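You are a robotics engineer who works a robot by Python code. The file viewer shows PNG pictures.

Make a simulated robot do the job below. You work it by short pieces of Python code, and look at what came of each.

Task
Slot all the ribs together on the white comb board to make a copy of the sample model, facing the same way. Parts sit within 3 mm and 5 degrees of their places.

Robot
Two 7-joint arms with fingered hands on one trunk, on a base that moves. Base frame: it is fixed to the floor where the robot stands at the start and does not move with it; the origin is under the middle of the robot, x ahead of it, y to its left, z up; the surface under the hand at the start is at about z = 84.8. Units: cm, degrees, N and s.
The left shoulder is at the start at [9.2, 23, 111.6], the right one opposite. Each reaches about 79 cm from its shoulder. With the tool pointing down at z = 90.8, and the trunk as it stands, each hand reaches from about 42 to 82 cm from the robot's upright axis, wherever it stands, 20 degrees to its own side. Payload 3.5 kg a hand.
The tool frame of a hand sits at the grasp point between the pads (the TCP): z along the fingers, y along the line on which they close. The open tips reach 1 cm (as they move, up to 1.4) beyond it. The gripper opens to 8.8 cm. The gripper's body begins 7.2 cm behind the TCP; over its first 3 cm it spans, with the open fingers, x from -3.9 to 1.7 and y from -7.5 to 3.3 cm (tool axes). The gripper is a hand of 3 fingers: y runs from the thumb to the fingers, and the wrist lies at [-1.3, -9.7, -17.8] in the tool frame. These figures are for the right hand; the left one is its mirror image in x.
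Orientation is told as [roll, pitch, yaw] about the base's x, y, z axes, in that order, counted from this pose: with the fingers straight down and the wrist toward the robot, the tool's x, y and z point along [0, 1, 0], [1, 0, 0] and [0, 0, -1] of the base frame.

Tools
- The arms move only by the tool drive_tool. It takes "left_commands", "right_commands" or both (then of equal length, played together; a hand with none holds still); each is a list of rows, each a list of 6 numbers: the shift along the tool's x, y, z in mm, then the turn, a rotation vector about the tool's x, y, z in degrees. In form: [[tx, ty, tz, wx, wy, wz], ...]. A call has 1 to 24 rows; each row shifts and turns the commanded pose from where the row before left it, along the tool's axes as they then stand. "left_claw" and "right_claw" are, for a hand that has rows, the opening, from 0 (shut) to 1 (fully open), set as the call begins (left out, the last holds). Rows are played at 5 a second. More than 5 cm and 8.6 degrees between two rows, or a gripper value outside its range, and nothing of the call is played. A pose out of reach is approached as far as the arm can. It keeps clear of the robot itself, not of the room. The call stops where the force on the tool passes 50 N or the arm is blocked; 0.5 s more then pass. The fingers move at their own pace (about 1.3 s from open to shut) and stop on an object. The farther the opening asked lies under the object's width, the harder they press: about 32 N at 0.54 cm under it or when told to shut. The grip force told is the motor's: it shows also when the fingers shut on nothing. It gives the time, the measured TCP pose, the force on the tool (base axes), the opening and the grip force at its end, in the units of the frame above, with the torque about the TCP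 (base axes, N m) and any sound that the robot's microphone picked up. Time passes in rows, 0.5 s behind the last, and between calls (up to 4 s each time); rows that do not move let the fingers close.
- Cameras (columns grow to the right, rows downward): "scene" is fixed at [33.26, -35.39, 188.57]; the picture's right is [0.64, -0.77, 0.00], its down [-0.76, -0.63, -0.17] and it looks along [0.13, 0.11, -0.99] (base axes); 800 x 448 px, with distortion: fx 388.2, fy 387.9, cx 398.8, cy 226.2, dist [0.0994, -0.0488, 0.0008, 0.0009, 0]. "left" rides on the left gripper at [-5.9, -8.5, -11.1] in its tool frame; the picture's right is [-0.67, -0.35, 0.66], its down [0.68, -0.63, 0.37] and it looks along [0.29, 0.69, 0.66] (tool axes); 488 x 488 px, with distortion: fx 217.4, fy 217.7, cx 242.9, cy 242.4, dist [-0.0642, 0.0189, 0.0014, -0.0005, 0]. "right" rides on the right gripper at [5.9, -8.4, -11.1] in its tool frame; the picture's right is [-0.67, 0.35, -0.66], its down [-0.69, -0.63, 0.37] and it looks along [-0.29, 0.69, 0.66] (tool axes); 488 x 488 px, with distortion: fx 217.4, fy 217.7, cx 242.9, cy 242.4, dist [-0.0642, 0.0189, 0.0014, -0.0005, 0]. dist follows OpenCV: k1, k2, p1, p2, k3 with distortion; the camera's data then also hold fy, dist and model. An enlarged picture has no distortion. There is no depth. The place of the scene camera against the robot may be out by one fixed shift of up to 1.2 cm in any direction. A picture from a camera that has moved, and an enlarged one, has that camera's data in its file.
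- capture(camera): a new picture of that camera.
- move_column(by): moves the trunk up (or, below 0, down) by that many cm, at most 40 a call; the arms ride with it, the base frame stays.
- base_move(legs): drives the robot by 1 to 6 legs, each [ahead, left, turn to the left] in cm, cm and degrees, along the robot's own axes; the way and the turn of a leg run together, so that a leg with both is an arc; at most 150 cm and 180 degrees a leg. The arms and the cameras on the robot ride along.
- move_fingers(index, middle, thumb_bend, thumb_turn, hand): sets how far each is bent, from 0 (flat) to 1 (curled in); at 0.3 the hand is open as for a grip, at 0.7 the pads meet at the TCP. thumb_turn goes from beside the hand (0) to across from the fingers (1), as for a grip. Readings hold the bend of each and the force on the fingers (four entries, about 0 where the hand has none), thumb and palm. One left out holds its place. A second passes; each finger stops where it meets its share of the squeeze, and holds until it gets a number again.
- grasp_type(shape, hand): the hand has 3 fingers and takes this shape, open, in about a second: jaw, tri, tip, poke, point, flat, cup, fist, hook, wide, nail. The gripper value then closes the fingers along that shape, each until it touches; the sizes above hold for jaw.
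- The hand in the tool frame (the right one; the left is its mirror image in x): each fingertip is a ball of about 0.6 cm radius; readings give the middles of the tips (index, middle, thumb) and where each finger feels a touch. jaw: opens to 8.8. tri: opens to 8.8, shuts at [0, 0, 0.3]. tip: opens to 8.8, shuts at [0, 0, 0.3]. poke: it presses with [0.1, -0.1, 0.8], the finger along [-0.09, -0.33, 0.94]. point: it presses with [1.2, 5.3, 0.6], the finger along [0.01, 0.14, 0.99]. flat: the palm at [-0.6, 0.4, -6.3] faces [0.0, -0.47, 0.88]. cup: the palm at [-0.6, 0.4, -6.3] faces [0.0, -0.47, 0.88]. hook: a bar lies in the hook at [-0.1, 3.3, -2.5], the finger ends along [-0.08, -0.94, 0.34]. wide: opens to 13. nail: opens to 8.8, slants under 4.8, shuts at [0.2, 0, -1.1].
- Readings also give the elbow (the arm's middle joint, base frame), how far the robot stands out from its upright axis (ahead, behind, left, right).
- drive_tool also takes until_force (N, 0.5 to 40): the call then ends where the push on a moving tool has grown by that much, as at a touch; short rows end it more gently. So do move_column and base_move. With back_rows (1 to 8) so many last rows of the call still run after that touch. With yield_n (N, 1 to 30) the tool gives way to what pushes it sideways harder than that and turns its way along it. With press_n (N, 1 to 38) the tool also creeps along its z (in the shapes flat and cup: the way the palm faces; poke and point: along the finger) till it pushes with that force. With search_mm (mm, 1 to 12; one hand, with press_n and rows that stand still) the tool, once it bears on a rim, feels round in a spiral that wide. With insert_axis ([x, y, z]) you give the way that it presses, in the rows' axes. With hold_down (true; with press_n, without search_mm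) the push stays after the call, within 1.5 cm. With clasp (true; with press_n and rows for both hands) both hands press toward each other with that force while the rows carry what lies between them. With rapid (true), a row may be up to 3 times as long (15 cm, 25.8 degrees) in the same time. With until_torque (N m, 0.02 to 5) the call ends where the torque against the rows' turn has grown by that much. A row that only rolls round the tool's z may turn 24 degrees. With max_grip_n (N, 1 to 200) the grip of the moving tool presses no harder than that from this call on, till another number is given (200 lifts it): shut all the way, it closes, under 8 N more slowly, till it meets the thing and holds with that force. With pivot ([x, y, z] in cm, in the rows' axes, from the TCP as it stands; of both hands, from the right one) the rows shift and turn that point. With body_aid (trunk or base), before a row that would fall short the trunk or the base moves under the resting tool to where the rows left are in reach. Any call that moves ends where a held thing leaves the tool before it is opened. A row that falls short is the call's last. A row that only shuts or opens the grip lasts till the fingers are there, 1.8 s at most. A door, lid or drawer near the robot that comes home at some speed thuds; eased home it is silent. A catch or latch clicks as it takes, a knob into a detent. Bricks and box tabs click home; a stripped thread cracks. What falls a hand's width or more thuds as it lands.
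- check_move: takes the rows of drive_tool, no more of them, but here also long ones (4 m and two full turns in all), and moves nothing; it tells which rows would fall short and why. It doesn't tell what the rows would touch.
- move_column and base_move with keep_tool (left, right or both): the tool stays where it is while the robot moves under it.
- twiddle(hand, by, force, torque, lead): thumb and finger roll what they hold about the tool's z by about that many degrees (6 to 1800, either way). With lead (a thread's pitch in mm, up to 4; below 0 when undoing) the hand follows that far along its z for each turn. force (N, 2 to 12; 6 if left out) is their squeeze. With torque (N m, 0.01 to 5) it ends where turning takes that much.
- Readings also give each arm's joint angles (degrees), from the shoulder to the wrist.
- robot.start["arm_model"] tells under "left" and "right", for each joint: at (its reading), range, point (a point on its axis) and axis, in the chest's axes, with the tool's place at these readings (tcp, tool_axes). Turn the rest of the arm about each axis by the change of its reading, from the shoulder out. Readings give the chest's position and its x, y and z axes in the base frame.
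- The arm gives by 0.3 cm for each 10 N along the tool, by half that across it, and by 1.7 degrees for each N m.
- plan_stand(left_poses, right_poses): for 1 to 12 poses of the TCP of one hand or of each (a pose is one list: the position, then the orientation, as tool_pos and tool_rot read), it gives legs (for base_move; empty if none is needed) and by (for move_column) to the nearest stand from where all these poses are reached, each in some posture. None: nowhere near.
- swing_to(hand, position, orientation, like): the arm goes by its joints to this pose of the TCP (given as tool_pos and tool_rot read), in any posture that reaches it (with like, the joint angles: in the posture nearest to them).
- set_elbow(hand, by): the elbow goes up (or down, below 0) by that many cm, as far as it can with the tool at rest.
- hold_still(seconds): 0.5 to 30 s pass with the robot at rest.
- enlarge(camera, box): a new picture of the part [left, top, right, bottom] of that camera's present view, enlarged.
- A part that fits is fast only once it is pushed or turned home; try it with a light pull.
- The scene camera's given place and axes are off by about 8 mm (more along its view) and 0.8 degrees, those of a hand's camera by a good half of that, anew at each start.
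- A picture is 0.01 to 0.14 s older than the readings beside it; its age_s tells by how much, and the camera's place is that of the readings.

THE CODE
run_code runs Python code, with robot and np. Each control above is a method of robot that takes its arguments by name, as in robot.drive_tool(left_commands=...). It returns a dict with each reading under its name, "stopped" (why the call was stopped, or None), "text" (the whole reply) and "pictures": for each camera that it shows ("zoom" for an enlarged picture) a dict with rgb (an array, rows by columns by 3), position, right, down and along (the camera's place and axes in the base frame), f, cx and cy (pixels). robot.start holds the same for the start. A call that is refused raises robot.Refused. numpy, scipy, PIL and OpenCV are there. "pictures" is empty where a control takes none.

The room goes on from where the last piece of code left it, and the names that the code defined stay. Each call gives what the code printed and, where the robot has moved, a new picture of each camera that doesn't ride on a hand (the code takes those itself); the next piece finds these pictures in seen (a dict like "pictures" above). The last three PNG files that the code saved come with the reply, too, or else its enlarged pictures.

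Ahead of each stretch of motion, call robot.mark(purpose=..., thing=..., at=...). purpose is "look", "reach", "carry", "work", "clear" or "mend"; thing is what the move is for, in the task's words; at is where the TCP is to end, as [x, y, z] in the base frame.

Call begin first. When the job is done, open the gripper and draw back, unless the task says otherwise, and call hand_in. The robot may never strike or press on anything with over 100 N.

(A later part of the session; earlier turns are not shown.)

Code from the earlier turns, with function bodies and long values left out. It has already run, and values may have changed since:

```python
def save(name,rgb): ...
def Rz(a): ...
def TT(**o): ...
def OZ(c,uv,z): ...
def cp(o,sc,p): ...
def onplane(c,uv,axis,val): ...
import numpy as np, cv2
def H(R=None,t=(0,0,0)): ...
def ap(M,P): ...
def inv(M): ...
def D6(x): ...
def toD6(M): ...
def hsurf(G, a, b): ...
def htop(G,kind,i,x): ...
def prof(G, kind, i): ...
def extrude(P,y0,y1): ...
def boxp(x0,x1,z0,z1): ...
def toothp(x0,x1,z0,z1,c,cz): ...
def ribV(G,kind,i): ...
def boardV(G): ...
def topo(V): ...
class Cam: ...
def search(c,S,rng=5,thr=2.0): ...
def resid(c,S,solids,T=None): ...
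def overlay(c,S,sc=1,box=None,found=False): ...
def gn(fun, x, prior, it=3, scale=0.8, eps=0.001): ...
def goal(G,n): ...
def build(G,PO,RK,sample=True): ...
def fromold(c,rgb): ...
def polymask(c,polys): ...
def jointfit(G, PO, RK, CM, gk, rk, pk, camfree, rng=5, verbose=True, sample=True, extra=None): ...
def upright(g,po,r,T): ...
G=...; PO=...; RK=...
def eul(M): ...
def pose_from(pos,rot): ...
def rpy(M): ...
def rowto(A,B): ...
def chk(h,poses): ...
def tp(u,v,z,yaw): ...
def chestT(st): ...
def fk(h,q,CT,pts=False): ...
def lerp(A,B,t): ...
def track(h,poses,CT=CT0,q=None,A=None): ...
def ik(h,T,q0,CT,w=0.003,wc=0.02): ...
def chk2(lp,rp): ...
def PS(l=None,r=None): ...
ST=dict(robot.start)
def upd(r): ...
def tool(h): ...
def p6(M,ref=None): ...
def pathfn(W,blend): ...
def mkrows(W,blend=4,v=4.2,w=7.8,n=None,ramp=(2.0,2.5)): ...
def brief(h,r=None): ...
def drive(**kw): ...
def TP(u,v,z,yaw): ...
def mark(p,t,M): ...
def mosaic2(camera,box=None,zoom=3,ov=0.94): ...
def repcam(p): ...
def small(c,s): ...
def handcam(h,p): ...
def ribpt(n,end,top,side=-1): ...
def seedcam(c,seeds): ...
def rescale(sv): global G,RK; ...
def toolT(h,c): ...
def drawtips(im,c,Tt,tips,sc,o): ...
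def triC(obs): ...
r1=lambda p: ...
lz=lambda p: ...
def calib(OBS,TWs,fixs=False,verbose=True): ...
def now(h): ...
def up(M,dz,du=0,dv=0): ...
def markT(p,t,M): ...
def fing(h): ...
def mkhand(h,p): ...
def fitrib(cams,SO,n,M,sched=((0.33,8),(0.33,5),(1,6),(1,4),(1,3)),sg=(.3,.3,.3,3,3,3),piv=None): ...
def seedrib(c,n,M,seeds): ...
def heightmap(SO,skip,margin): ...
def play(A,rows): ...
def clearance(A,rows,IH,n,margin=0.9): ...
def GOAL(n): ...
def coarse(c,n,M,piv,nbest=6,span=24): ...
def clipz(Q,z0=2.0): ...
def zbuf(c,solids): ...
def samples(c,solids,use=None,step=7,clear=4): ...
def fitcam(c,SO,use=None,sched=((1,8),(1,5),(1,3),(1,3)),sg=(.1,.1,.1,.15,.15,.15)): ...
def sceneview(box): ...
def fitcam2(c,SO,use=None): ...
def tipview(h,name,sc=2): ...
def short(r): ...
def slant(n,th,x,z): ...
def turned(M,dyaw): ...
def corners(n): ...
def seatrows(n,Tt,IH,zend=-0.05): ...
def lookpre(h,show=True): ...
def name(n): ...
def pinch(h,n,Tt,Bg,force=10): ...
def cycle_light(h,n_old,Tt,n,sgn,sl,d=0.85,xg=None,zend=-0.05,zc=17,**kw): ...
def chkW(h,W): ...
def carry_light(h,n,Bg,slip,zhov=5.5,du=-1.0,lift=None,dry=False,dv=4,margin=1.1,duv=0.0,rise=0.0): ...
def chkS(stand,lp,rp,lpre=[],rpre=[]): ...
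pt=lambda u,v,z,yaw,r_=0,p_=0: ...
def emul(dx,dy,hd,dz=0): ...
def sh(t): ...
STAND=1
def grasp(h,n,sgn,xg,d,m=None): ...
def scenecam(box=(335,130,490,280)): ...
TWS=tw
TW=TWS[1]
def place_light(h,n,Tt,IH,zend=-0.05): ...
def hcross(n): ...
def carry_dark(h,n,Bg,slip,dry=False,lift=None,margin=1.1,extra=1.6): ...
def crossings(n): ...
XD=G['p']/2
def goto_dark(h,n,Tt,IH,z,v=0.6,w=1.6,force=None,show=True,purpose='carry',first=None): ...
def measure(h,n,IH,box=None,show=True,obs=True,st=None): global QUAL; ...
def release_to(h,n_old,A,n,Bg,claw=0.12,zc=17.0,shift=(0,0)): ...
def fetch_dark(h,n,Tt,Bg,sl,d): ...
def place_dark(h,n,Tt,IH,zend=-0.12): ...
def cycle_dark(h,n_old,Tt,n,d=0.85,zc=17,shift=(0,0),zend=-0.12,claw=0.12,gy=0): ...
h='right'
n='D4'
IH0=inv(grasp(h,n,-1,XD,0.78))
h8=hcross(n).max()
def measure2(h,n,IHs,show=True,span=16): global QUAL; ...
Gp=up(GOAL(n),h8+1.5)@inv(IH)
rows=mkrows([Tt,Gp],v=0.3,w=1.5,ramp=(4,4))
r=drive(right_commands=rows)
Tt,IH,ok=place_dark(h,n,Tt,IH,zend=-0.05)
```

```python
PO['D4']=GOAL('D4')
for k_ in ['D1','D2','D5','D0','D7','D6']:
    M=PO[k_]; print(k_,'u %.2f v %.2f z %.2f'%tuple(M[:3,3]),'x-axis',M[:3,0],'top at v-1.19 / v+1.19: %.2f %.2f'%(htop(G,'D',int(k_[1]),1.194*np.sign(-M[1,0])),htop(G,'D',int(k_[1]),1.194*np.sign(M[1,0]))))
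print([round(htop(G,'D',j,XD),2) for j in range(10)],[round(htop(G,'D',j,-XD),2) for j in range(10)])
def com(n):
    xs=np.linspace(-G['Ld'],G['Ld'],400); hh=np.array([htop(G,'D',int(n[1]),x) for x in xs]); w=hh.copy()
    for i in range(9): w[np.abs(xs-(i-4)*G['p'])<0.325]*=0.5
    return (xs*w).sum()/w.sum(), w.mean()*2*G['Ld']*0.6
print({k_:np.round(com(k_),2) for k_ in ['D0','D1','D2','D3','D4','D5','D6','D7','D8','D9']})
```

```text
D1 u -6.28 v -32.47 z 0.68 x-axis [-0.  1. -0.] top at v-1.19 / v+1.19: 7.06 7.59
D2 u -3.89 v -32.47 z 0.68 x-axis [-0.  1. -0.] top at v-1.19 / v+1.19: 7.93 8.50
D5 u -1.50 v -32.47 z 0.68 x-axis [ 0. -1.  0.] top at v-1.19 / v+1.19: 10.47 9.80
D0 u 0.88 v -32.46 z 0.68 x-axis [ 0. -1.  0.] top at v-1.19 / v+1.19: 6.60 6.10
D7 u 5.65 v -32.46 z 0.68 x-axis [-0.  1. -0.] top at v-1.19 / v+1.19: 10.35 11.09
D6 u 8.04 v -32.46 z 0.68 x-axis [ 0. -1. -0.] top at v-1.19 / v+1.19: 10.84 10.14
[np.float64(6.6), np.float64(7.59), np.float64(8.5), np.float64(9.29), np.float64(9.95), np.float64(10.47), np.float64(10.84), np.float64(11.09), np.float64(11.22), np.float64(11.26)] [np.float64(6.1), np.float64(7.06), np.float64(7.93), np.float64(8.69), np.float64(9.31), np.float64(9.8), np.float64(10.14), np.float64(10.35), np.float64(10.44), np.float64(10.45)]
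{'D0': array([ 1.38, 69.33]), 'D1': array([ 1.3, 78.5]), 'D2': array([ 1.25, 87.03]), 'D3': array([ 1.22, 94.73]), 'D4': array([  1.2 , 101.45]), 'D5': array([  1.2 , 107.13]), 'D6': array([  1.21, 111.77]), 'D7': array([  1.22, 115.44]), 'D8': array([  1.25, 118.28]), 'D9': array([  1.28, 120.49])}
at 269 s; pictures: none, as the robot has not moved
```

```python
def fetch_dark(h,n,Tt,Bg,sl,d,force=9.5,sgn=-1):
    r,rows,IH=carry_dark(h,n,Bg,sl,dry=True,extra=2.0)
    t=robot.check_move(**{h+'_commands':[rowto(now(h),Bg)]+rows[:22]+[rowto(play(Bg,rows[:22])[-1],GOAL(n)@inv(IH))]})['text'].split('\n')[0]
    if 'every row' not in t: print(t); return Tt,None,False
    if len(rows)>24 or not pinch(h,n,Tt,Bg,force): return Tt,None,False
    tp_=ST[h+'_fingertips']
    if not(1.0<tp_[0][1]-tp_[2][1]<1.7 and ST[h+'_finger forces'][0]>4) or abs(tp_[0][0])>0.33 or abs(tp_[2][0])>0.33: print('grip?'); return Tt,None,False
    r,rows,IH=carry_dark(h,n,Bg,sl,extra=2.0)
    if not r or r['stopped']: return Tt,IH,False
    IHs=IH; Tt,IH,c=measure(h,n,IH)
    if QUAL[1]<0.6: Tt,IH,c=measure2(h,n,IHs)
    crossings(n); s=toD6(IH@grasp(h,n,sgn,XD,d)); print('slip vs grasp',s,'pinch in rib',inv(IH)[:3,3])
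    return Tt,IH,min(QUAL)>0.6 and abs(s[5])<9
n='D5'; Tt,IH,ok=cycle_dark(h,'D4',Tt,n,zend=-0.08); print(ok)
```

```text
open 1.0 [0.1, 0.0, 0.0, 0.1, 0.0, 0.1] [[0.06, 1.17, 0.35], [-0.7, -0.43, -4.32], [0.02, -1.26, 0.26]]
right T [ -1.62 -33.93  13.25  -0.31   0.1   -0.21] F [0.0, 0.1, 0.3] M [0.0, -0.01, 0.01] w 1.0 g 0.1 q [ 24  62 -12 108  78 -84  46] | stop: None | t 275.4
cam (1549, 0.9) [-0.02 -0.08 -0.1  -0.01  0.06 -0.01] tool [ -1.47 -33.77  13.24  -0.37   0.09  -0.26]
pre-grasp error [-0.06 -0.01 -0.08  0.14 -0.37  0.29]
lift 14.5 rows 21 clear [5.73 6.76 6.78 5.73 5.71 5.7  5.69 3.76 3.42 3.16 1.46 1.46 1.79 2.74 2.75 2.14 1.51]
right T [ -1.75 -33.68  10.49   0.29   0.    -0.21] F [-0.7, 0.3, 0.7] M [0.01, -0.02, 0.02] w 1.0 g 0.1 q [ 21  59 -12 106  74 -81  43] | stop: None | t 276.9
right T [ -1.74 -33.68  10.47   0.39   0.    -0.11] F [-0.1, 0.8, -0.5] M [0.01, -0.01, -0.01] w 0.15 g 10.4 q [ 21  59 -12 106  74 -81  43] | stop: None | t 277.9
tips [[0.1, 0.78, 0.3], [-0.73, -0.33, -4.25], [-0.02, -0.66, 0.23]] ff [7.5, 0.0, 0.0, 0.0, 7.3, 0.0] bend [0.68, 0.95, 0.69, 1.0] {'right_touch': [[0.03, 0.27, 0.28], None, [-0.02, -0.33, 0.14]]}
lift 14.5 rows 21 clear [5.73 6.76 6.78 5.73 5.71 5.7  5.69 3.76 3.42 3.16 1.46 1.46 1.79 2.74 2.75 2.14 1.51]
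right T [-3.43 -3.28 24.1  -0.2  -3.79 87.79] F [0.5, -0.3, -0.2] M [0.04, -0.01, 0.05] w 0.06 g 9.5 q [  59   36  -29  102  126 -108    3] | stop: None | t 283.0
tips [[0.1, 0.78, 0.3], [-0.73, -0.08, -4.93], [-0.02, -0.66, 0.23]] ff [8.7, 0.1, 0.1, 0.1, 8.8, 0.0] bend [0.68, 1.0, 0.7, 1.0] {'right_touch': [[0.1, 0.24, 0.32], None, [-0.02, -0.3, 0.22]]}
cam (2520, 0.82) [-0.01 -0.18  0.18  0.04  0.11 -0.1 ] rib (586, 0.95) slip [ 0.16  0.07  0.03 -0.1   0.2   0.46]
near foot [-0.07  0.06 13.22] slot top y 0.05 | far foot [-0.07  0.16 13.16] slot top y 0.13 | rot [0.24 0.17 0.28] | h8 11.2
slip vs grasp [-0.16  0.08 -0.02  3.71  0.51 -2.46] pinch in rib [ 1.08 -0.02  9.86]
right T [-3.19 -3.27 22.62 -0.3  -3.39 87.79] F [0.4, 0.0, -1.3] M [0.02, 0.01, 0.0] w 0.06 g 9.4 q [  58   36  -29  102  124 -107    1] | stop: None | t 284.8
cam (2549, 0.82) [-0.06  0.06  0.03 -0.08  0.23  0.07] rib (583, 0.93) slip [ 0.    0.   -0.    0.12 -0.11  0.03]
near foot [ 0.12 -0.09 11.69] slot top y -0.09 | far foot [ 0.12  0.01 11.73] slot top y 0.02 | rot [-0.09 -0.12  0.3 ] | h8 11.2
right T [-3.28 -3.16 10.92 -0.3  -3.39 87.29] F [-0.5, 0.0, 1.0] M [0.03, 0.0, 0.0] w 0.21 g 9.4 q [  43   29  -29   98  109 -103  -12] | stop: None | t 290.4
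tips [[0.08, 0.66, 0.25], [-0.73, -0.08, -4.93], [-0.02, -0.66, 0.23]] ff [9.7, 0.0, 0.1, 0.0, 9.6, 0.1] bend [0.69, 1.0, 0.69, 1.0] {'right_touch': [[0.17, 0.28, 0.27], None, [0.02, -0.3, 0.13]]}
cam (3167, 0.69) [ 0.08  0.04 -0.03 -0.01  0.2  -0.11] rib (238, 0.95) slip [-0.01 -0.05  0.04  0.62  0.05  0.23]
near foot [0.02 0.07 0.04] slot top y 0.04 | far foot [0.02 0.08 0.03] slot top y 0.03 | rot [0.55 0.02 0.03] | h8 11.2
True
at 290 s; pictures: scene, a.png
```

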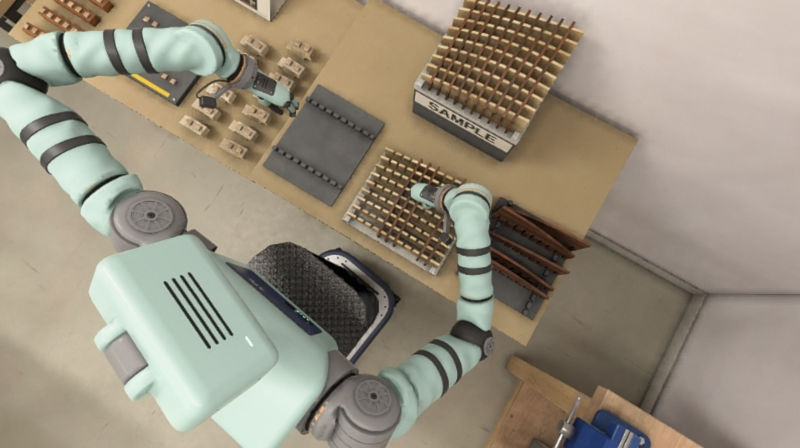

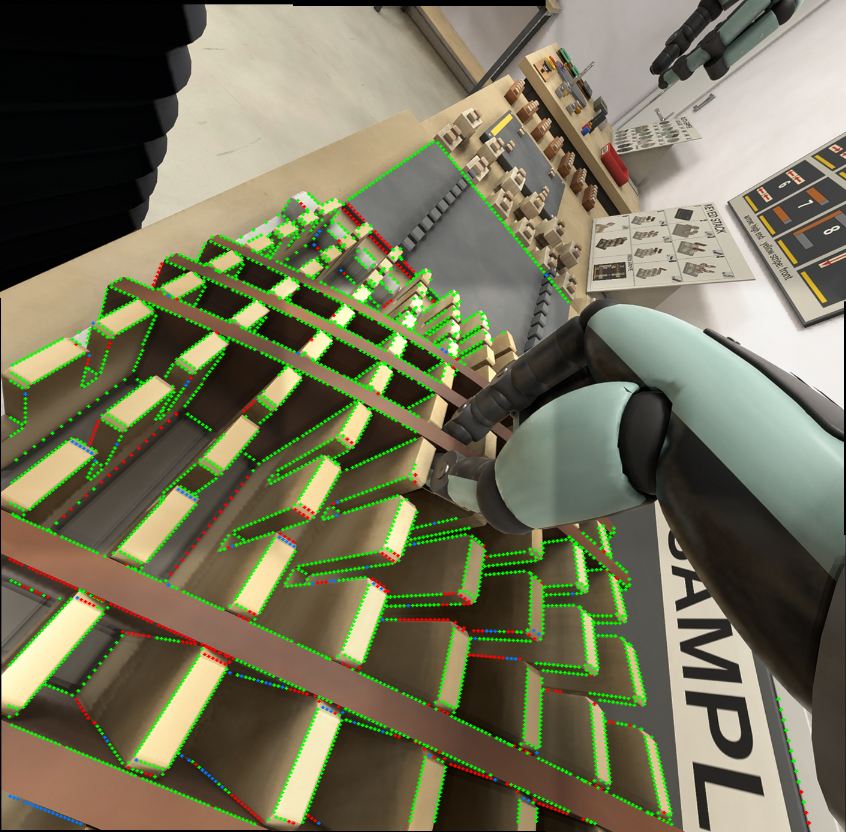

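```python
n='D6'; Tt,IH,ok=cycle_dark(h,'D5',Tt,n,zend=-0.08); print(ok)
```

```text
open 1.03 [0.0, 0.0, 0.0, 0.0, 0.0, 0.0] [[-0.01, 1.14, 0.34], [-0.76, -0.48, -4.35], [0.01, -1.17, 0.27]]
right T [  8.08 -33.8   13.6    0.29   0.     0.19] F [0.0, 0.1, 0.0] M [0.03, 0.01, -0.02] w 1.04 g 0.1 q [ 40  47 -14  84  74 -88  35] | stop: None | t 296.2
cam (959, 0.87) [-0.05 -0.14 -0.01  0.08  0.11  0.08] tool [  8.07 -33.65  13.54   0.31  -0.01   0.21]
pre-grasp error [ 0.05 -0.02 -0.01  0.01  0.31 -0.19]
lift 14.5 rows 21 clear [2.4  3.47 3.59 3.24 3.23 3.66 3.54 3.44 3.43 3.17 2.31 1.46 1.46 2.21 2.41 2.08 1.53]
right T [  7.99 -33.81  10.8   -0.11  -0.2    0.19] F [-0.7, 0.5, -0.1] M [0.0, 0.02, 0.03] w 1.04 g 0.1 q [ 39  46 -14  83  70 -83  33] | stop: None | t 297.7
right T [  8.   -33.81  10.78  -0.11  -0.2    0.19] F [0.2, -0.7, 1.2] M [-0.05, -0.02, -0.01] w 0.26 g 9.8 q [ 39  46 -14  83  70 -83  33] | stop: None | t 298.6
tips [[0.13, 0.57, 0.31], [-0.71, -0.29, -4.24], [0.0, -0.74, 0.21]] ff [7.2, 0.0, 0.0, 0.1, 7.2, 0.0] bend [0.69, 0.95, 0.68, 1.0] {'right_touch': [[0.07, 0.18, 0.36], None, [0.06, -0.42, 0.22]]}
lift 14.5 rows 21 clear [2.4  3.47 3.59 3.24 3.23 3.66 3.54 3.44 3.43 3.17 2.31 1.46 1.46 2.21 2.41 2.08 1.53]
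right T [-2.96 -5.76 24.84 -0.2  -3.49 87.69] F [-0.7, -0.1, -1.1] M [0.03, 0.0, -0.02] w 0.28 g 9.0 q [  57   35  -22  101  129 -117    5] | stop: None | t 303.7
tips [[0.13, 0.57, 0.31], [-0.7, -0.18, -4.89], [-0.06, -0.65, 0.17]] ff [9.0, 0.0, 0.1, 0.0, 8.9, 0.0] bend [0.69, 1.0, 0.69, 1.0] {'right_touch': [[0.12, 0.28, 0.34], None, [-0.02, -0.33, 0.22]]}
cam (2463, 0.84) [-0.02 -0.03  0.04  0.01  0.2  -0.03] rib (587, 0.94) slip [0.02 0.02 0.16 0.97 0.37 0.67]
near foot [ 0.09  0.1  13.73] slot top y 0.05 | far foot [ 0.08  0.23 13.64] slot top y 0.13 | rot [0.96 0.27 0.38] | h8 11.9
slip vs grasp [-0.02  0.03 -0.16  2.63  0.71 -2.66] pinch in rib [ 1.23  0.02 10.1 ]
right T [-3.09 -5.72 23.46 -0.6  -2.59 87.69] F [0.0, 0.2, -0.1] M [0.01, 0.0, -0.01] w 0.28 g 9.5 q [  56   35  -23  101  127 -116    4] | stop: None | t 305.1
cam (2474, 0.83) [-0.01  0.01  0.03 -0.04  0.11  0.01] rib (591, 0.92) slip [-0.    0.   -0.01  0.01 -0.14 -0.04]
near foot [ 0.09 -0.12 12.24] slot top y -0.12 | far foot [ 0.09 -0.02 12.33] slot top y -0.02 | rot [ 0.03 -0.25  0.32] | h8 11.9
right T [-3.3  -5.72 11.06 -0.2  -2.29 87.19] F [3.0, 0.4, 0.0] M [0.05, 0.02, 0.02] w 0.28 g 9.5 q [  40   26  -21   98  110 -114  -10] | stop: None | t 311.0
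tips [[0.13, 0.57, 0.31], [-0.7, -0.18, -4.89], [-0.06, -0.65, 0.17]] ff [9.3, 0.1, 0.0, 0.1, 8.9, 0.0] bend [0.69, 1.0, 0.69, 1.0] {'right_touch': [[0.03, 0.39, 0.31], None, [0.04, -0.38, 0.19]]}
cam (3257, 0.77) [0.18 0.1  0.09 0.02 0.17 0.02] rib (246, 0.94) slip [ 0.   -0.    0.01  0.23 -0.73 -0.1 ]
near foot [-0.    0.01 -0.04] slot top y 0.01 | far foot [-0.   -0.06  0.1 ] slot top y -0.05 | rot [-0.09 -0.42 -0.2 ] | h8 11.9
True
at 311 s; pictures: scene, a.png
```

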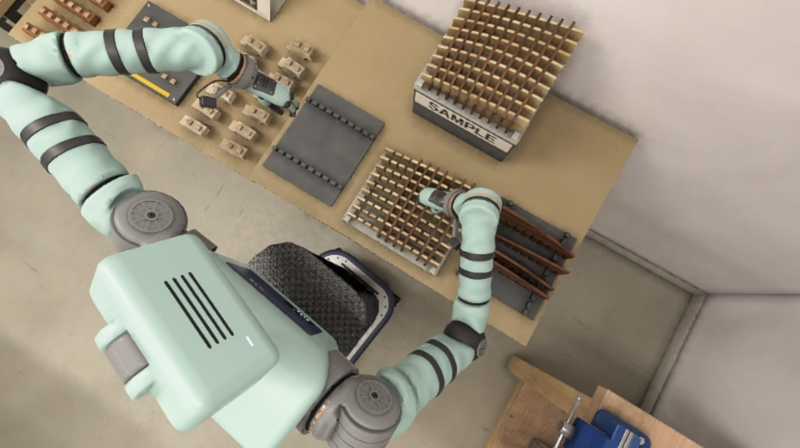

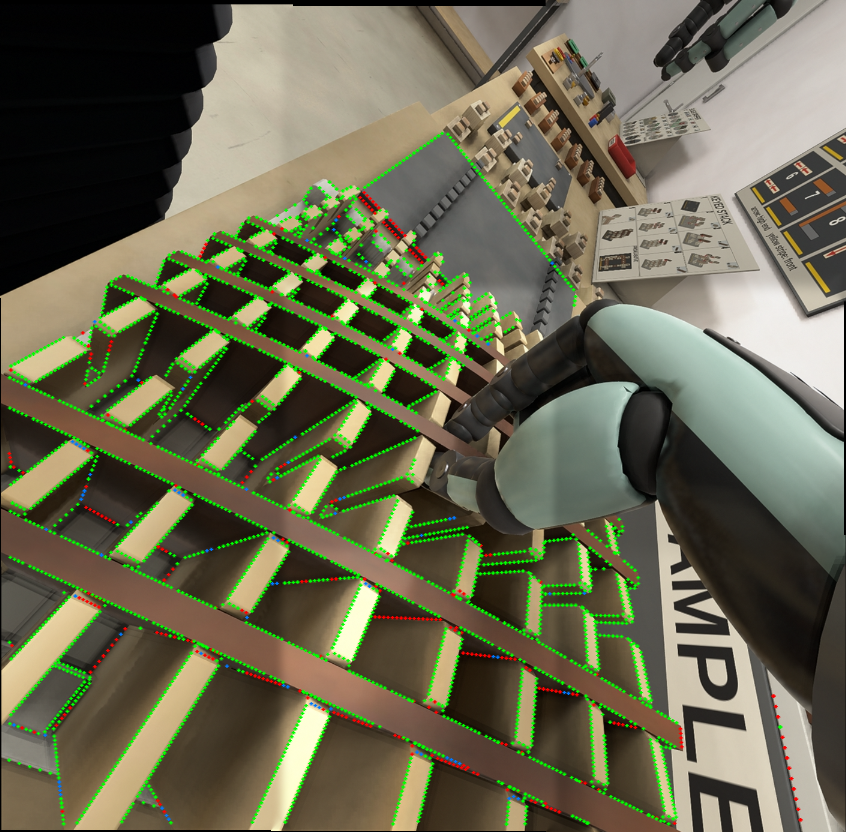

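```python
PO['D6']=GOAL('D6')
z=robot.enlarge(camera='right',box=[200,170,440,410])['pictures']['zoom']; c=mkhand('right',z)
Tc=toolT('right',c); im=c.rgb.copy()
for zz in range(0,-9,-1):
    for yy in range(-5,6):
        u=c.proj(ap(Tc,np.array([[0.3,yy,zz]],float)))[0]
        if 0<=u[0]<488 and 0<=u[1]<488:
            cv2.circle(im,(int(u[0]),int(u[1])),2,(255,0,0) if yy>0 else (0,0,255),-1)
            if yy in(0,4,-4): cv2.putText(im,f'{yy},{zz}',(int(u[0])+3,int(u[1])),0,0.35,(255,255,0),1)
save('a.png',cv2.resize(im,None,fx=2,fy=2))
```

```text
at 311 s; pictures: a.png
```

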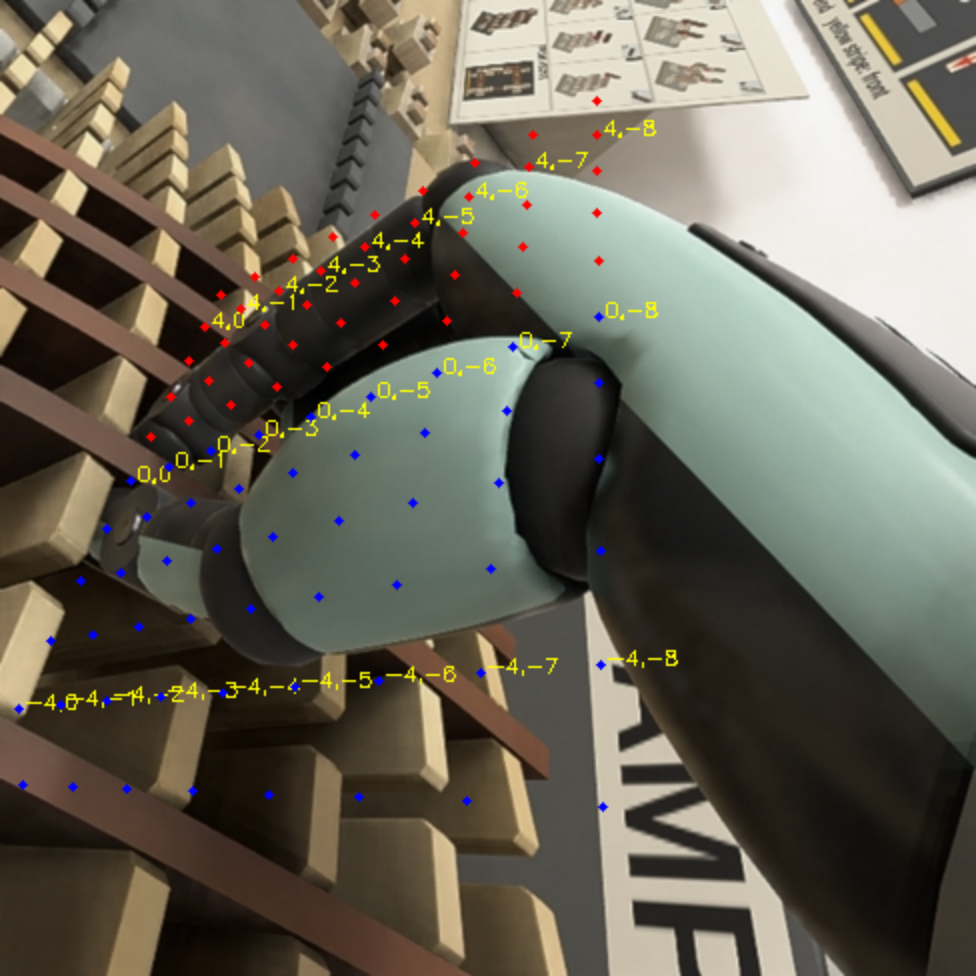

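```python
def lean(B,a): return B@H(None,(0,0,0.27))@D6([0,0,0,a,0,0])@H(None,(0,0,-0.27))
n='D0'; d_=0.85; Bg=lean(PO[n]@grasp(h,n,-1,XD,d_),-3.0); print(p6(Bg), 'hand up axis',-Bg[:3,2])
sl=np.array([0,0,0,0.5,0.4,-2.4])
r,rows,IHp=carry_dark(h,n,Bg,sl,dry=True,extra=2.0)
print(robot.check_move(right_commands=[rowto(now(h),up(now(h),7)),rowto(up(now(h),7),up(Bg,8)),rowto(up(Bg,8),Bg),rowto(Bg,up(Bg,14)),rowto(up(Bg,14),up(GOAL(n),10)@inv(IHp)),rowto(up(GOAL(n),10)@inv(IHp),GOAL(n)@inv(IHp))])['text'][:400])
```

```text
[  0.91 -33.71   6.69  -0.    -3.09   0.05] hand up axis [-0.05 -0.    1.  ]
lift 14.5 rows 21 clear [15.36 15.96  4.05  4.44  4.03  3.63  3.16  1.46  1.45  2.22  3.33  4.41  5.18  6.06  4.14  2.18  1.41]
every row is in reach
right fingertips at the last pose, as now bent (base frame): [[53.1, -12.8, 91.2], [54.0, -13.9, 96.3], [53.4, -14.1, 91.2]]
at 311 s; pictures: scene
```

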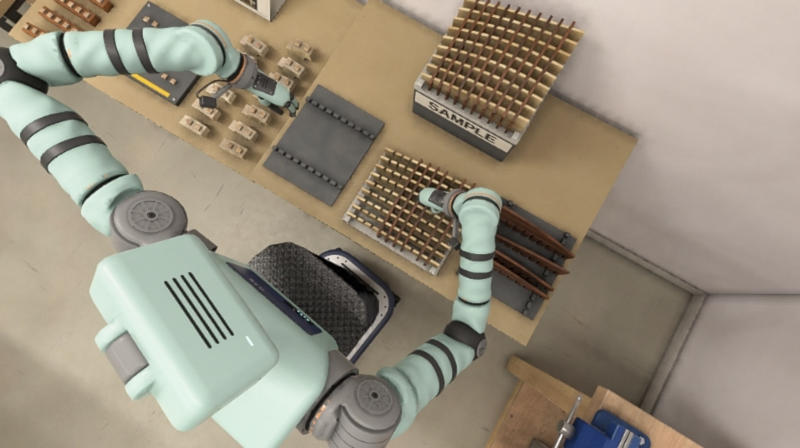

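```python
release_to(h,'D6',Tt,n,Bg,zc=17.5,shift=(0.08,0),claw=0.12)
Tt,c,q=lookpre(h); print('pre-grasp error',toD6(inv(up(Bg,2.6))@Tt))
ok=q[1]>0.65
if ok: Tt,IH,ok=fetch_dark(h,n,Tt,Bg,sl,d_)
if ok: Tt,IH,ok=place_dark(h,n,Tt,IH,-0.08)
print(ok)
```

```text
open 1.08 [0.0, 0.0, 0.0, 0.0, 0.0, 0.1] [[0.08, 1.16, 0.31], [-0.65, -0.22, -4.36], [0.01, -1.09, 0.22]]
right T [  0.82 -33.72   9.25  -0.01  -2.9    0.19] F [-0.2, -0.4, 0.6] M [0.0, -0.01, 0.02] w 1.09 g 0.2 q [ 21  40   1 102  66 -90  32] | stop: None | t 316.8
cam (1625, 0.91) [-0.09 -0.07 -0.06 -0.21  0.06 -0.  ] tool [  0.84 -33.58   9.35   0.12  -2.83   0.14]
pre-grasp error [ 0.12 -0.07 -0.07  0.25  0.12 -0.09]
lift 14.5 rows 21 clear [15.36 15.96  4.05  4.44  4.03  3.63  3.16  1.46  1.45  2.22  3.33  4.41  5.18  6.06  4.14  2.18  1.41]
right T [  0.84 -33.68   6.67  -0.01  -3.5    0.09] F [-0.5, 0.1, 0.2] M [0.01, -0.01, 0.0] w 1.09 g 0.0 q [ 19  38   0 100  62 -84  28] | stop: None | t 318.3
right T [  0.76 -33.82   6.41  -0.01  -3.5    0.09] F [-0.2, 0.3, 0.8] M [0.0, -0.01, -0.01] w 0.45 g 10.5 q [ 19  38   0  99  62 -84  28] | stop: None | t 319.2
tips [[0.1, 0.53, 0.25], [-0.71, -0.28, -4.2], [0.02, -1.01, 0.19]] ff [6.7, 0.0, 0.0, 0.0, 6.6, 0.1] bend [0.7, 0.95, 0.67, 1.0] {'right_touch': [[0.07, 0.27, 0.29], None, [0.0, -0.36, 0.17]]}
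lift 14.5 rows 21 clear [15.36 15.96  4.05  4.44  4.03  3.63  3.16  1.46  1.45  2.22  3.33  4.41  5.18  6.06  4.14  2.18  1.41]
right T [-2.99  8.59 16.58 -0.6  -3.69 87.59] F [-0.5, 0.3, -0.7] M [-0.03, -0.01, -0.02] w 0.32 g 9.2 q [  54   13  -31   95  102 -107    3] | stop: None | t 324.4
tips [[0.08, 0.58, 0.35], [-0.62, -0.2, -4.98], [0.13, -0.88, 0.16]] ff [8.3, 0.0, 0.0, 0.0, 8.2, 0.0] bend [0.69, 1.0, 0.67, 1.0] {'right_touch': [[0.1, 0.15, 0.34], None, [0.12, -0.37, 0.19]]}
cam (2380, 0.76) [-0.11 -0.01  0.02  0.03  0.24  0.03] rib (593, 0.94) slip [-0.02 -0.04  0.13 -1.07  1.77 -5.98]
near foot [0.13 0.84 9.94] slot top y 0.86 | far foot [ 0.02 -1.15  9.56] slot top y -1.10 | rot [-0.75  1.19 -5.96] | h8 7.8
slip vs grasp [ 0.01 -0.02 -0.14  4.61  1.9   3.62] pinch in rib [1.26 0.08 5.88]
right T [-3.37  8.74 15.25 -1.7  -4.39 93.79] F [0.1, -0.6, -0.4] M [-0.03, 0.0, 0.0] w 0.32 g 9.8 q [  52   12  -32   93  103 -108   -5] | stop: None | t 327.0
cam (2276, 0.72) [ 0.02  0.13  0.02  0.11  0.3  -0.03] rib (585, 0.96) slip [ 0.02 -0.    0.   -0.11 -0.19  1.45]
near foot [-0.11 -0.33  8.23] slot top y -0.32 | far foot [-0.12  0.16  8.26] slot top y 0.18 | rot [-0.23 -0.07  1.47] | h8 7.8
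right T [-3.24  8.74 14.95 -1.7  -4.59 92.19] F [0.2, 0.4, -0.9] M [0.0, 0.03, 0.0] w 0.32 g 9.5 q [  53   14  -34   93  103 -103   -5] | stop: None | t 328.7
cam (2283, 0.73) [-0.08  0.06 -0.16  0.16  0.2  -0.18] rib (581, 0.95) slip [-0.    0.   -0.   -0.08 -0.04  0.14]
near foot [ 0.01 -0.07  8.09] slot top y -0.07 | far foot [ 0.01 -0.01  8.11] slot top y -0.02 | rot [ 0.12 -0.06  0.17] | h8 7.8
right T [-3.16  8.74  6.85 -1.6  -4.59 92.19] F [-1.1, 0.5, 1.7] M [0.0, 0.0, -0.01] w 0.34 g 9.6 q [ 46  13 -38  87  95 -93 -18] | stop: None | t 332.9
tips [[0.08, 0.52, 0.25], [-0.62, -0.2, -4.98], [0.13, -0.88, 0.16]] ff [8.7, 0.0, 0.1, 0.0, 8.7, 0.0] bend [0.7, 1.0, 0.67, 1.0] {'right_touch': [[0.08, 0.21, 0.31], None, [0.1, -0.42, 0.11]]}
cam (2618, 0.63) [ 0.08  0.16 -0.04  0.14  0.28 -0.01] rib (246, 0.94) slip [-0.   -0.01  0.02  0.3  -0.19 -0.15]
near foot [ 0.    0.02 -0.  ] slot top y 0.00 | far foot [0.   0.03 0.04] slot top y -0.00 | rot [ 0.43 -0.12  0.03] | h8 7.8
True
at 333 s; pictures: scene, a.png
```

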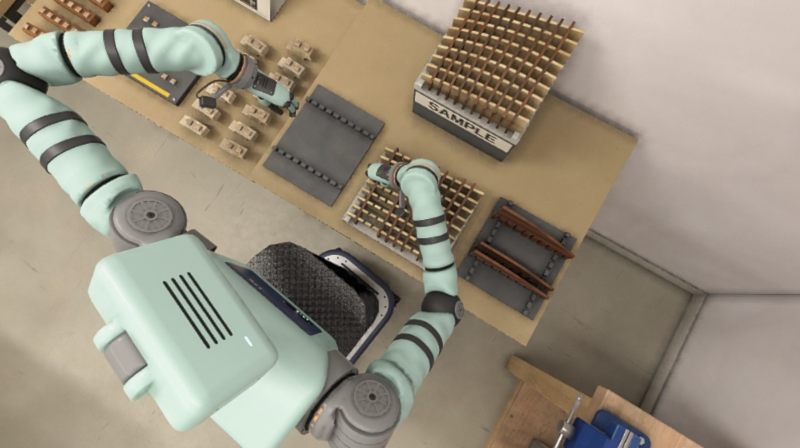

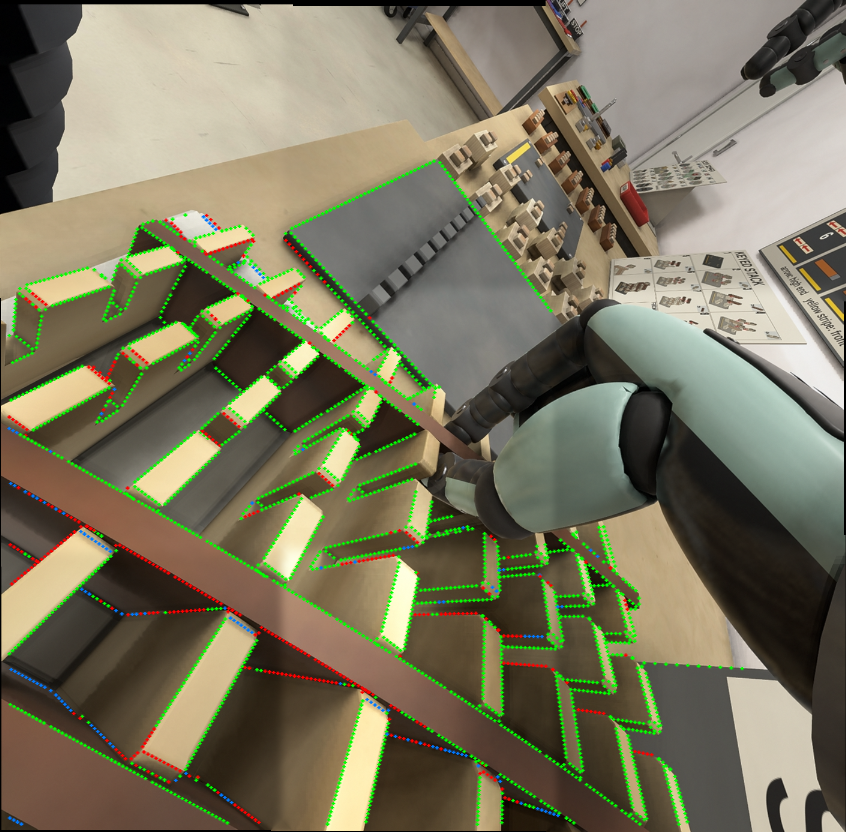

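```python
PO['D0']=GOAL('D0'); TtR=Tt
print(TW, TWS, STAND, [k for k in ST.keys()])
print(ST.get('chest'),ST.get('base'))
p=robot.capture(camera='left'); 
r=robot.check_move(right_commands=[[0,0,-1,0,0,0]]); print(r['text'])
```

```text
[[  0.99  -0.14  -0.    57.45]
 [  0.14   0.99  -0.   -21.71]
 [  0.     0.     1.    84.28]
 [  0.     0.     0.     1.  ]] [array([[  0.99,  -0.14,   0.  ,  57.38],
       [  0.14,   0.99,  -0.  , -21.65],
       [ -0.  ,   0.  ,   1.  ,  84.19],
       [  0.  ,   0.  ,   0.  ,   1.  ]]), array([[  0.99,  -0.14,  -0.  ,  57.45],
       [  0.14,   0.99,  -0.  , -21.71],
       [  0.  ,   0.  ,   1.  ,  84.28],
       [  0.  ,   0.  ,   0.  ,   1.  ]])] 1 ['stopped', 'text', 'clock', 'left_tool_pos', 'left_tool_rot', 'left_ft_force', 'left_moment', 'left_width', 'left_gripper_force', 'left_shape', 'left_bend', 'left_finger forces', 'left_fingertips', 'left_joint angles', 'left_elbow', 'right_tool_pos', 'right_tool_rot', 'right_ft_force', 'right_moment', 'right_width', 'right_gripper_force', 'right_shape', 'right_bend', 'right_finger forces', 'right_fingertips', 'right_joint angles', 'right_elbow', 'trunk travel left (down, up)', 'robot x, y, heading', 'stands out', 'chest position', 'chest axes', 'pictures', 'arm_model', "left joints allow a turn about the tool's z of", "right joints allow a turn about the tool's z of", 'left_mean force', 'right_mean force', 'right_touch', 'stopped in row 8 (right hand)', 'left_touch', 'taken']
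None None
every row is in reach
right fingertips at the last pose, as now bent (base frame): [[52.9, -12.9, 90.9], [53.7, -13.9, 96.0], [53.1, -14.2, 90.9]]
at 333 s; pictures: scene
```

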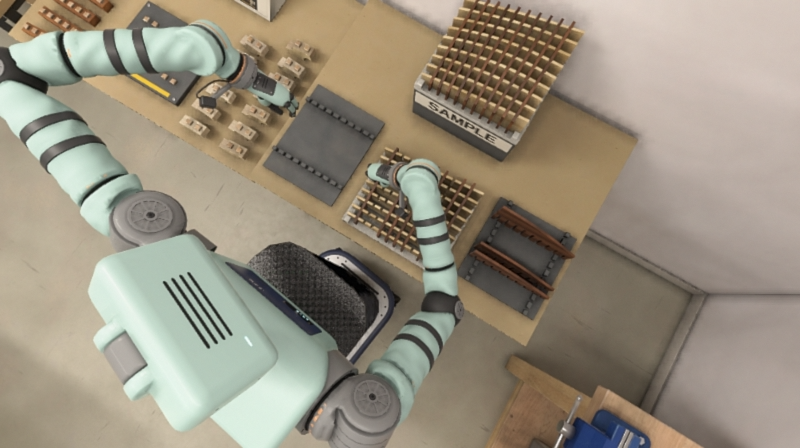

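```python
for k_ in ['robot x, y, heading','stands out','chest position','chest axes','left_elbow','right_elbow','left_joint angles','right_joint angles','trunk travel left (down, up)','left_tool_pos','left_tool_rot']: print(k_,ST[k_])
def gL(n,d=0.85): return grasp('left',n,-1,XD,d)
for n_ in ['D7','D2','D1']:
    print(n_,p6(PO[n_]@gL(n_)),p6(GOAL(n_)@gL(n_)), '| sgn+1', p6(PO[n_]@grasp('left',n_,1,XD,.85)),p6(GOAL(n_)@grasp('left',n_,1,XD,.85)))
print(robot.start['arm_model'])
```

```text
robot x, y, heading [10.75, -19.78, 0.0]
stands out [50.2, 26.0, 60.1, 32.6]
chest position [10.34, -19.76, 121.9]
chest axes [[0.9974, 0.0002, -0.0717], [-0.0003, 1.0, -0.0013], [0.0717, 0.0014, 0.9974]]
left_elbow [21.23, 32.51, 130.27]
right_elbow [37.7, -45.35, 101.42]
left_joint angles [62.7, 103.0, -61.3, 124.3, 134.6, -53.6, -19.7]
right_joint angles [46.4, 13.0, -38.0, 87.0, 95.0, -93.3, -18.1]
trunk travel left (down, up) [-29.4, 16.1]
left_tool_pos [48.97, 8.6, 107.13]
left_tool_rot [-0.3, 0.1, -61.8]
D7 [   5.6   -31.29   11.18    0.      0.03 -179.98] [-3.14 -8.04 11.51 -0.   -0.   90.  ] | sgn+1 [  5.7  -31.23  11.18  -0.    -0.03   0.02] [ -3.08  -8.14  11.51   0.     0.   -90.  ]
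D2 [  -3.95  -31.31    8.6     0.      0.05 -179.99] [-3.14  3.9   8.93 -0.   -0.   90.  ] | sgn+1 [ -3.85 -31.25   8.6   -0.    -0.05   0.01] [ -3.08   3.8    8.93   0.     0.   -90.  ]
D1 [  -6.34  -31.31    7.69    0.      0.04 -180.  ] [-3.14  6.29  8.02 -0.   -0.   90.  ] | sgn+1 [ -6.24 -31.25   7.69  -0.    -0.04   0.  ] [ -3.08   6.19   8.02   0.     0.   -90.  ]
{'left': {'at': [133.65, 57.78, -73.81, 106.72, 130.44, -113.25, 116.26], 'range': [[-66.0, 170.0], [-23.0, 147.0], [-147.0, 147.0], [2.0, 144.0], [-164.0, 164.0], [-164.0, 164.0], [-172.0, 172.0]], 'point': [[3.65, 17.42, 0.05], [5.09, 23.17, 3.26], [10.03, 27.39, 9.54], [22.32, 34.69, 25.3], [24.87, 26.28, 29.14], [26.62, 7.22, 32.54], [30.78, 7.21, 28.94]], 'axis': [[0.0007, -0.9557, -0.2945], [-0.6924, -0.2129, 0.6894], [-0.5475, -0.4673, -0.6942], [0.7959, -0.0347, -0.6044], [-0.0899, 0.9805, -0.1747], [-0.8866, 0.3825, -0.2602], [-0.756, 0.0006, 0.6546]], 'slides': [False, False, False, False, False, False, False], 'tcp': [39.82, 5.93, 17.18], 'tool_axes': [[-0.0003, 1.0, -0.0013], [0.9777, 0.0006, 0.2099], [0.2099, -0.0012, -0.9777]]}, 'right': {'at': [19.48, 103.52, 25.02, 119.78, 124.14, -97.71, 70.11], 'range': [[-66.0, 170.0], [-23.0, 147.0], [-147.0, 147.0], [2.0, 144.0], [-164.0, 164.0], [-164.0, 164.0], [-172.0, 172.0]], 'point': [[3.65, -17.18, 0.09], [4.31, -23.89, 0.21], [4.49, -32.66, 2.36], [6.98, -52.6, 9.34], [13.61, -48.92, 15.22], [25.41, -36.49, 24.37], [29.57, -36.49, 20.77]], 'axis': [[-0.0011, -0.955, 0.2965], [-0.9418, -0.0987, -0.3213], [0.0204, -0.971, 0.2383], [-0.7024, 0.1557, 0.6946], [0.6074, 0.6398, 0.4708], [0.9111, -0.295, 0.2878], [0.7555, -0.0013, -0.6552]], 'slides': [False, False, False, False, False, False, False], 'tcp': [38.61, -35.24, 9.01], 'tool_axes': [[0.0008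, 1.0, -0.001], [0.9779, -0.0006, 0.209], [0.209, -0.0011, -0.9779]]}}
at 333 s; pictures: none, as the robot has not moved
```

```python
Lseq=[pt(5.7,-31.2,20,0),pt(5.7,-31.2,11,0),pt(5.7,-31.2,28,0),pt(-3,-8,26,-97),pt(-3,-8.1,11.5,-97),pt(-3,-8,18,-90),pt(-3.9,-31.2,18,0),pt(-3.9,-31.2,8.6,0),pt(-3.9,-31,25,0),pt(-3,3.8,22,-97),pt(-3,3.8,8.9,-97),pt(-3,3.8,18,-90),pt(-6.2,-31.2,18,0),pt(-6.2,-31.2,7.7,0),pt(-6.2,-31,24,0),pt(-3,6.2,21,-97),pt(-3,6.2,8,-97)]
def chk2(stand,rpark):
    e=emul(*stand); out={}
    A=tool('left'); rows=[[0.]*6]*2
    for B in [e(p_) for p_ in Lseq]: rows.append(rowto(A,B)); A=B
    A=tool('right'); B=TW@up(now('right'),13); rr=[rowto(A,B),rowto(B,rpark)]
    t=robot.check_move(left_commands=rows,right_commands=rr+[[0.]*6]*(len(rows)-2))['text']
    return sh(' | '.join(l for l in t.split('\n') if 'fingertips' not in l))[:400]
rp=pose_from((10.75+40,-19.78-42,107),(0,0,45))
for st_ in [(0,-10,0),(0,-15,0),(0,-20,0),(-3,-20,0),(-3,-25,0),(0,-10,-10),(0,-5,-15),(0,0,-20)]:
    # emul turns about the origin: convert a turn about the robot's own axis
    c0=np.array([10.75,-19.78,0]); off=c0+np.array([st_[0],st_[1],0])-Rz(st_[2])@c0
    print(st_,chk2((off[0],off[1],st_[2]),rp))
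```

```text
(0, -10, 0) left : row 3, 4, 5, 6, 9, 10, 11, 15, 16, 17 (row 3: the arm would meet the robot's body; short by 3.5 cm and 4.0 degrees)
(0, -15, 0) left : row 4, 5 (row 4: the arm would meet the robot's body; short by 3.3 cm and 0.0 degrees)
(0, -20, 0) every row is in reach
(-3, -20, 0) every row is in reach
(-3, -25, 0) every row is in reach
(0, -10, -10) every row is in reach
(0, -5, -15) left : row 3, 4, 5 (row 3: the arm is stretched; short by 0.7 cm and 1.0 degrees)
(0, 0, -20) left : row 3, 4, 5, 6, 9, 10, 11, 15, 16, 17 (row 3: the arm is stretched; short by 2.7 cm and 5.0 degrees)
at 333 s; pictures: scene
```

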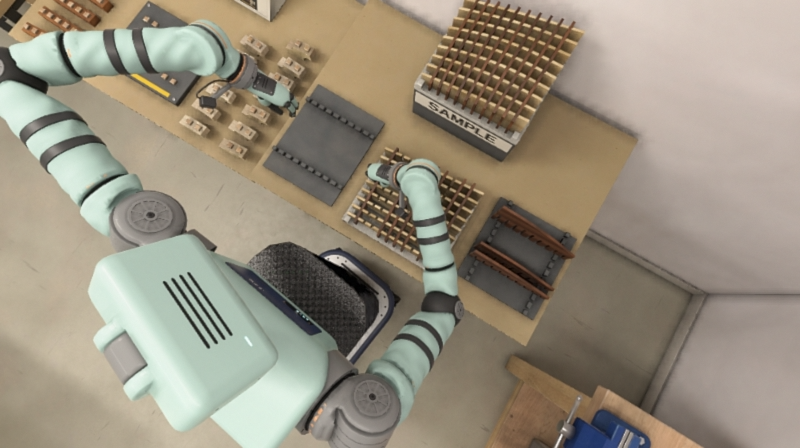

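```python
h='right'; A=TtR; park=inv(TW)@pose_from((10.75+39,-19.78-41,109),(0,0,45)); print(p6(park))
a=up(A,park[2,3]-A[2,3]); rows=mkrows([A,a,park],blend=[(11,14)],v=4.4,w=7.8,ramp=(2.5,3)); print(len(rows))
print(robot.check_move(right_commands=rows)['text'][:200])
markT('clear',name('D0'),park)
r=drive(right_commands=[[0.]*6]*2,right_claw=0.13); print('open',ST[h+'_width'],ST[h+'_finger forces'],ST[h+'_fingertips'])
r=drive(right_commands=rows); brief(h); print(ST['right_elbow'],ST['stands out'])
```

```text
[-13.13 -37.59  24.73  -0.01   0.01  36.89]
17
every row is in reach
right fingertips at the last pose, as now bent (base frame): [[49.6, -60.1, 108.9], [49.7, -61.1, 114.1], [48.7, -61.0, 109.0]]
open 1.17 [0.0, 0.1, 0.1, 0.0, 0.1, 0.0] [[-0.04, 1.21, 0.32], [-0.64, -0.33, -4.27], [-0.06, -1.17, 0.19]]
right T [-13.44 -37.35  25.04  -0.11   0.21  36.89] F [-0.1, 0.5, 0.2] M [0.0, -0.01, -0.03] w 1.2 g 0.1 q [   6   73   23  110  130 -103    8] | stop: None | t 338.5
[18.03, -73.08, 113.94] [42.1, 26.0, 59.9, 59.7]
at 338 s; pictures: scene
```

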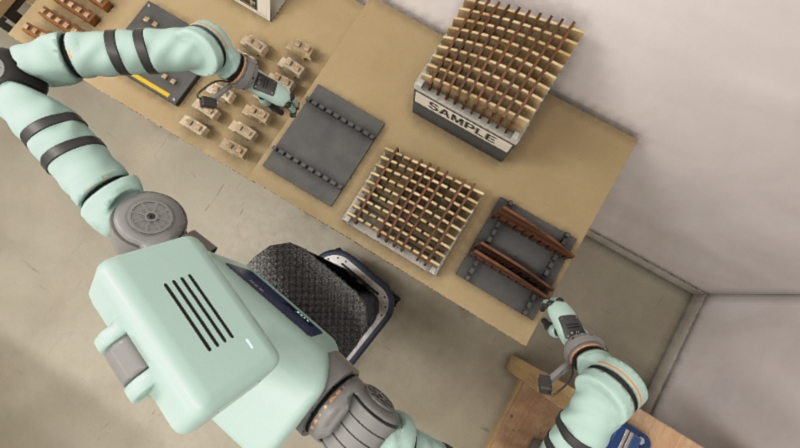

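```python
mark('clear','right arm, clear of the side bench',TW@park)
r=robot.set_elbow(hand='right',by=12); upd(r); brief('right'); print(ST['right_elbow'],ST['stands out'])
sc=scenecam(); SO=build(G,PO,RK)
for n_ in ['D0','D3','D4','D5','D6','D8','D9']:
    M,Ss,qq,sd=fitrib([sc],SO,n_,GOAL(n_),sched=((1,5),(1,3))); print(n_,qq,toD6(inv(GOAL(n_))@M))
save('a.png',sceneview([330,130,600,330]).rgb)
```

```text
right T [-13.38 -37.37  25.    -0.11   0.21  36.39] F [0.3, -0.9, -0.3] M [-0.01, 0.0, 0.01] w 1.2 g 0.1 q [-14  95  23 109 135 -72 -12] | stop: None | t 339.6
[14.95, -73.5, 125.5] [42.2, 26.0, 59.9, 60.2]
D0 (108, 0.95) [ 0.02  0.01  0.04  0.23  0.08 -0.06]
D3 (122, 0.9) [ 0.02  0.05  0.04  0.19 -0.09 -0.13]
D4 (117, 0.97) [ 0.02  0.05  0.04  0.23  0.05 -0.18]
D5 (106, 0.96) [0.   0.04 0.04 0.22 0.13 0.01]
D6 (102, 0.97) [-0.01 -0.04  0.03 -0.16  0.27 -0.14]
D8 (109, 0.95) [ 0.01  0.02  0.05  0.14  0.06 -0.07]
D9 (104, 0.96) [ 0.    0.04  0.05  0.22  0.05 -0.01]
at 340 s; pictures: scene, a.png
```

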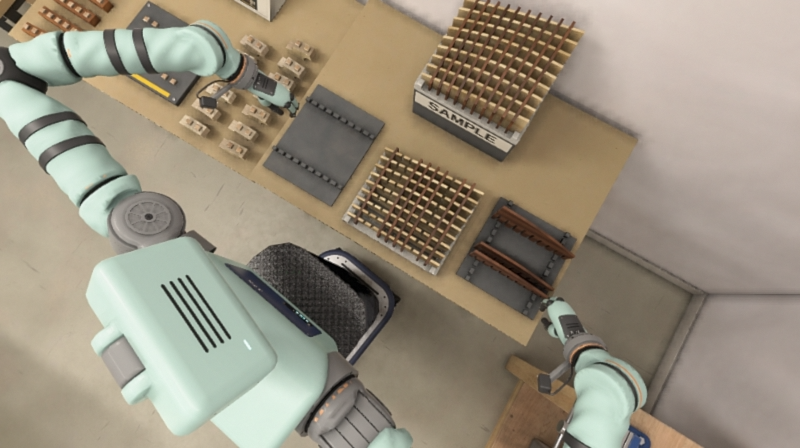

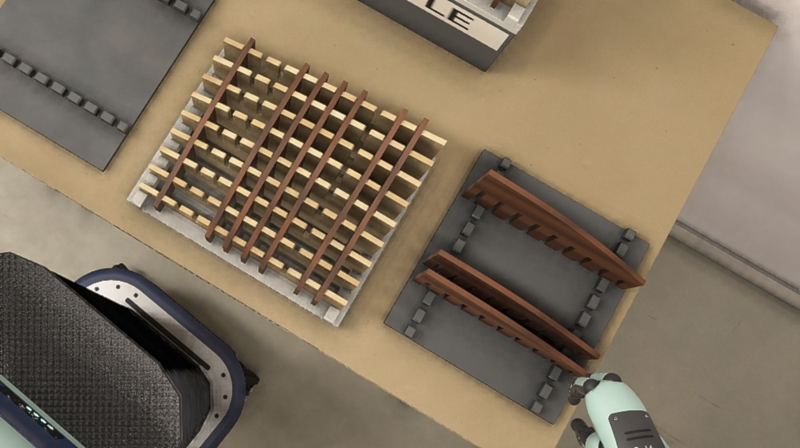

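```python
mark('reach',name('D7'),H(None,(-1,-22,0))@tool('left'))
r=robot.base_move(legs=[[-1,-22,0]]); upd(r); print(r['stopped'],ST['robot x, y, heading'],ST['chest position']); brief('left'); brief('right')
TWS.append(TWS[1].copy()); STAND=2
h='left'
p=mosaic2(h,[48,60,488,488]); c=mkhand(h,p); T0=c.T.copy(); SO=build(G,PO,RK); q=fitcam2(c,SO); print(q,toD6(inv(T0)@c.T),p6(toolT(h,c)))
save('a.png',overlay(c,search(c,samples(c,SO),3),0.6))
```

```text
None [9.82, -41.97, -0.3] [9.28, -42.09, 121.95]
left T [ -8.15   9.28  22.76  -0.1    0.19 -70.01] F [-0.7, -0.1, 0.2] M [-0.01, 0.0, -0.03] w 1.11 g 0.0 q [ 64 103 -63 124 134 -53 -20] | stop: None | t 341.9
right T [-17.82 -59.44  24.79  -0.01   0.21  36.19] F [0.1, 0.5, -0.4] M [0.0, -0.05, -0.01] w 1.2 g 0.0 q [-14  95  23 109 135 -72 -12] | stop: None | t 341.9
(2238, 0.86) [ 0.15 -0.14 -0.04 -0.03 -0.24  0.13] [ -8.19   9.13  22.86   0.12   0.06 -70.1 ]
at 342 s; pictures: scene, a.png
```

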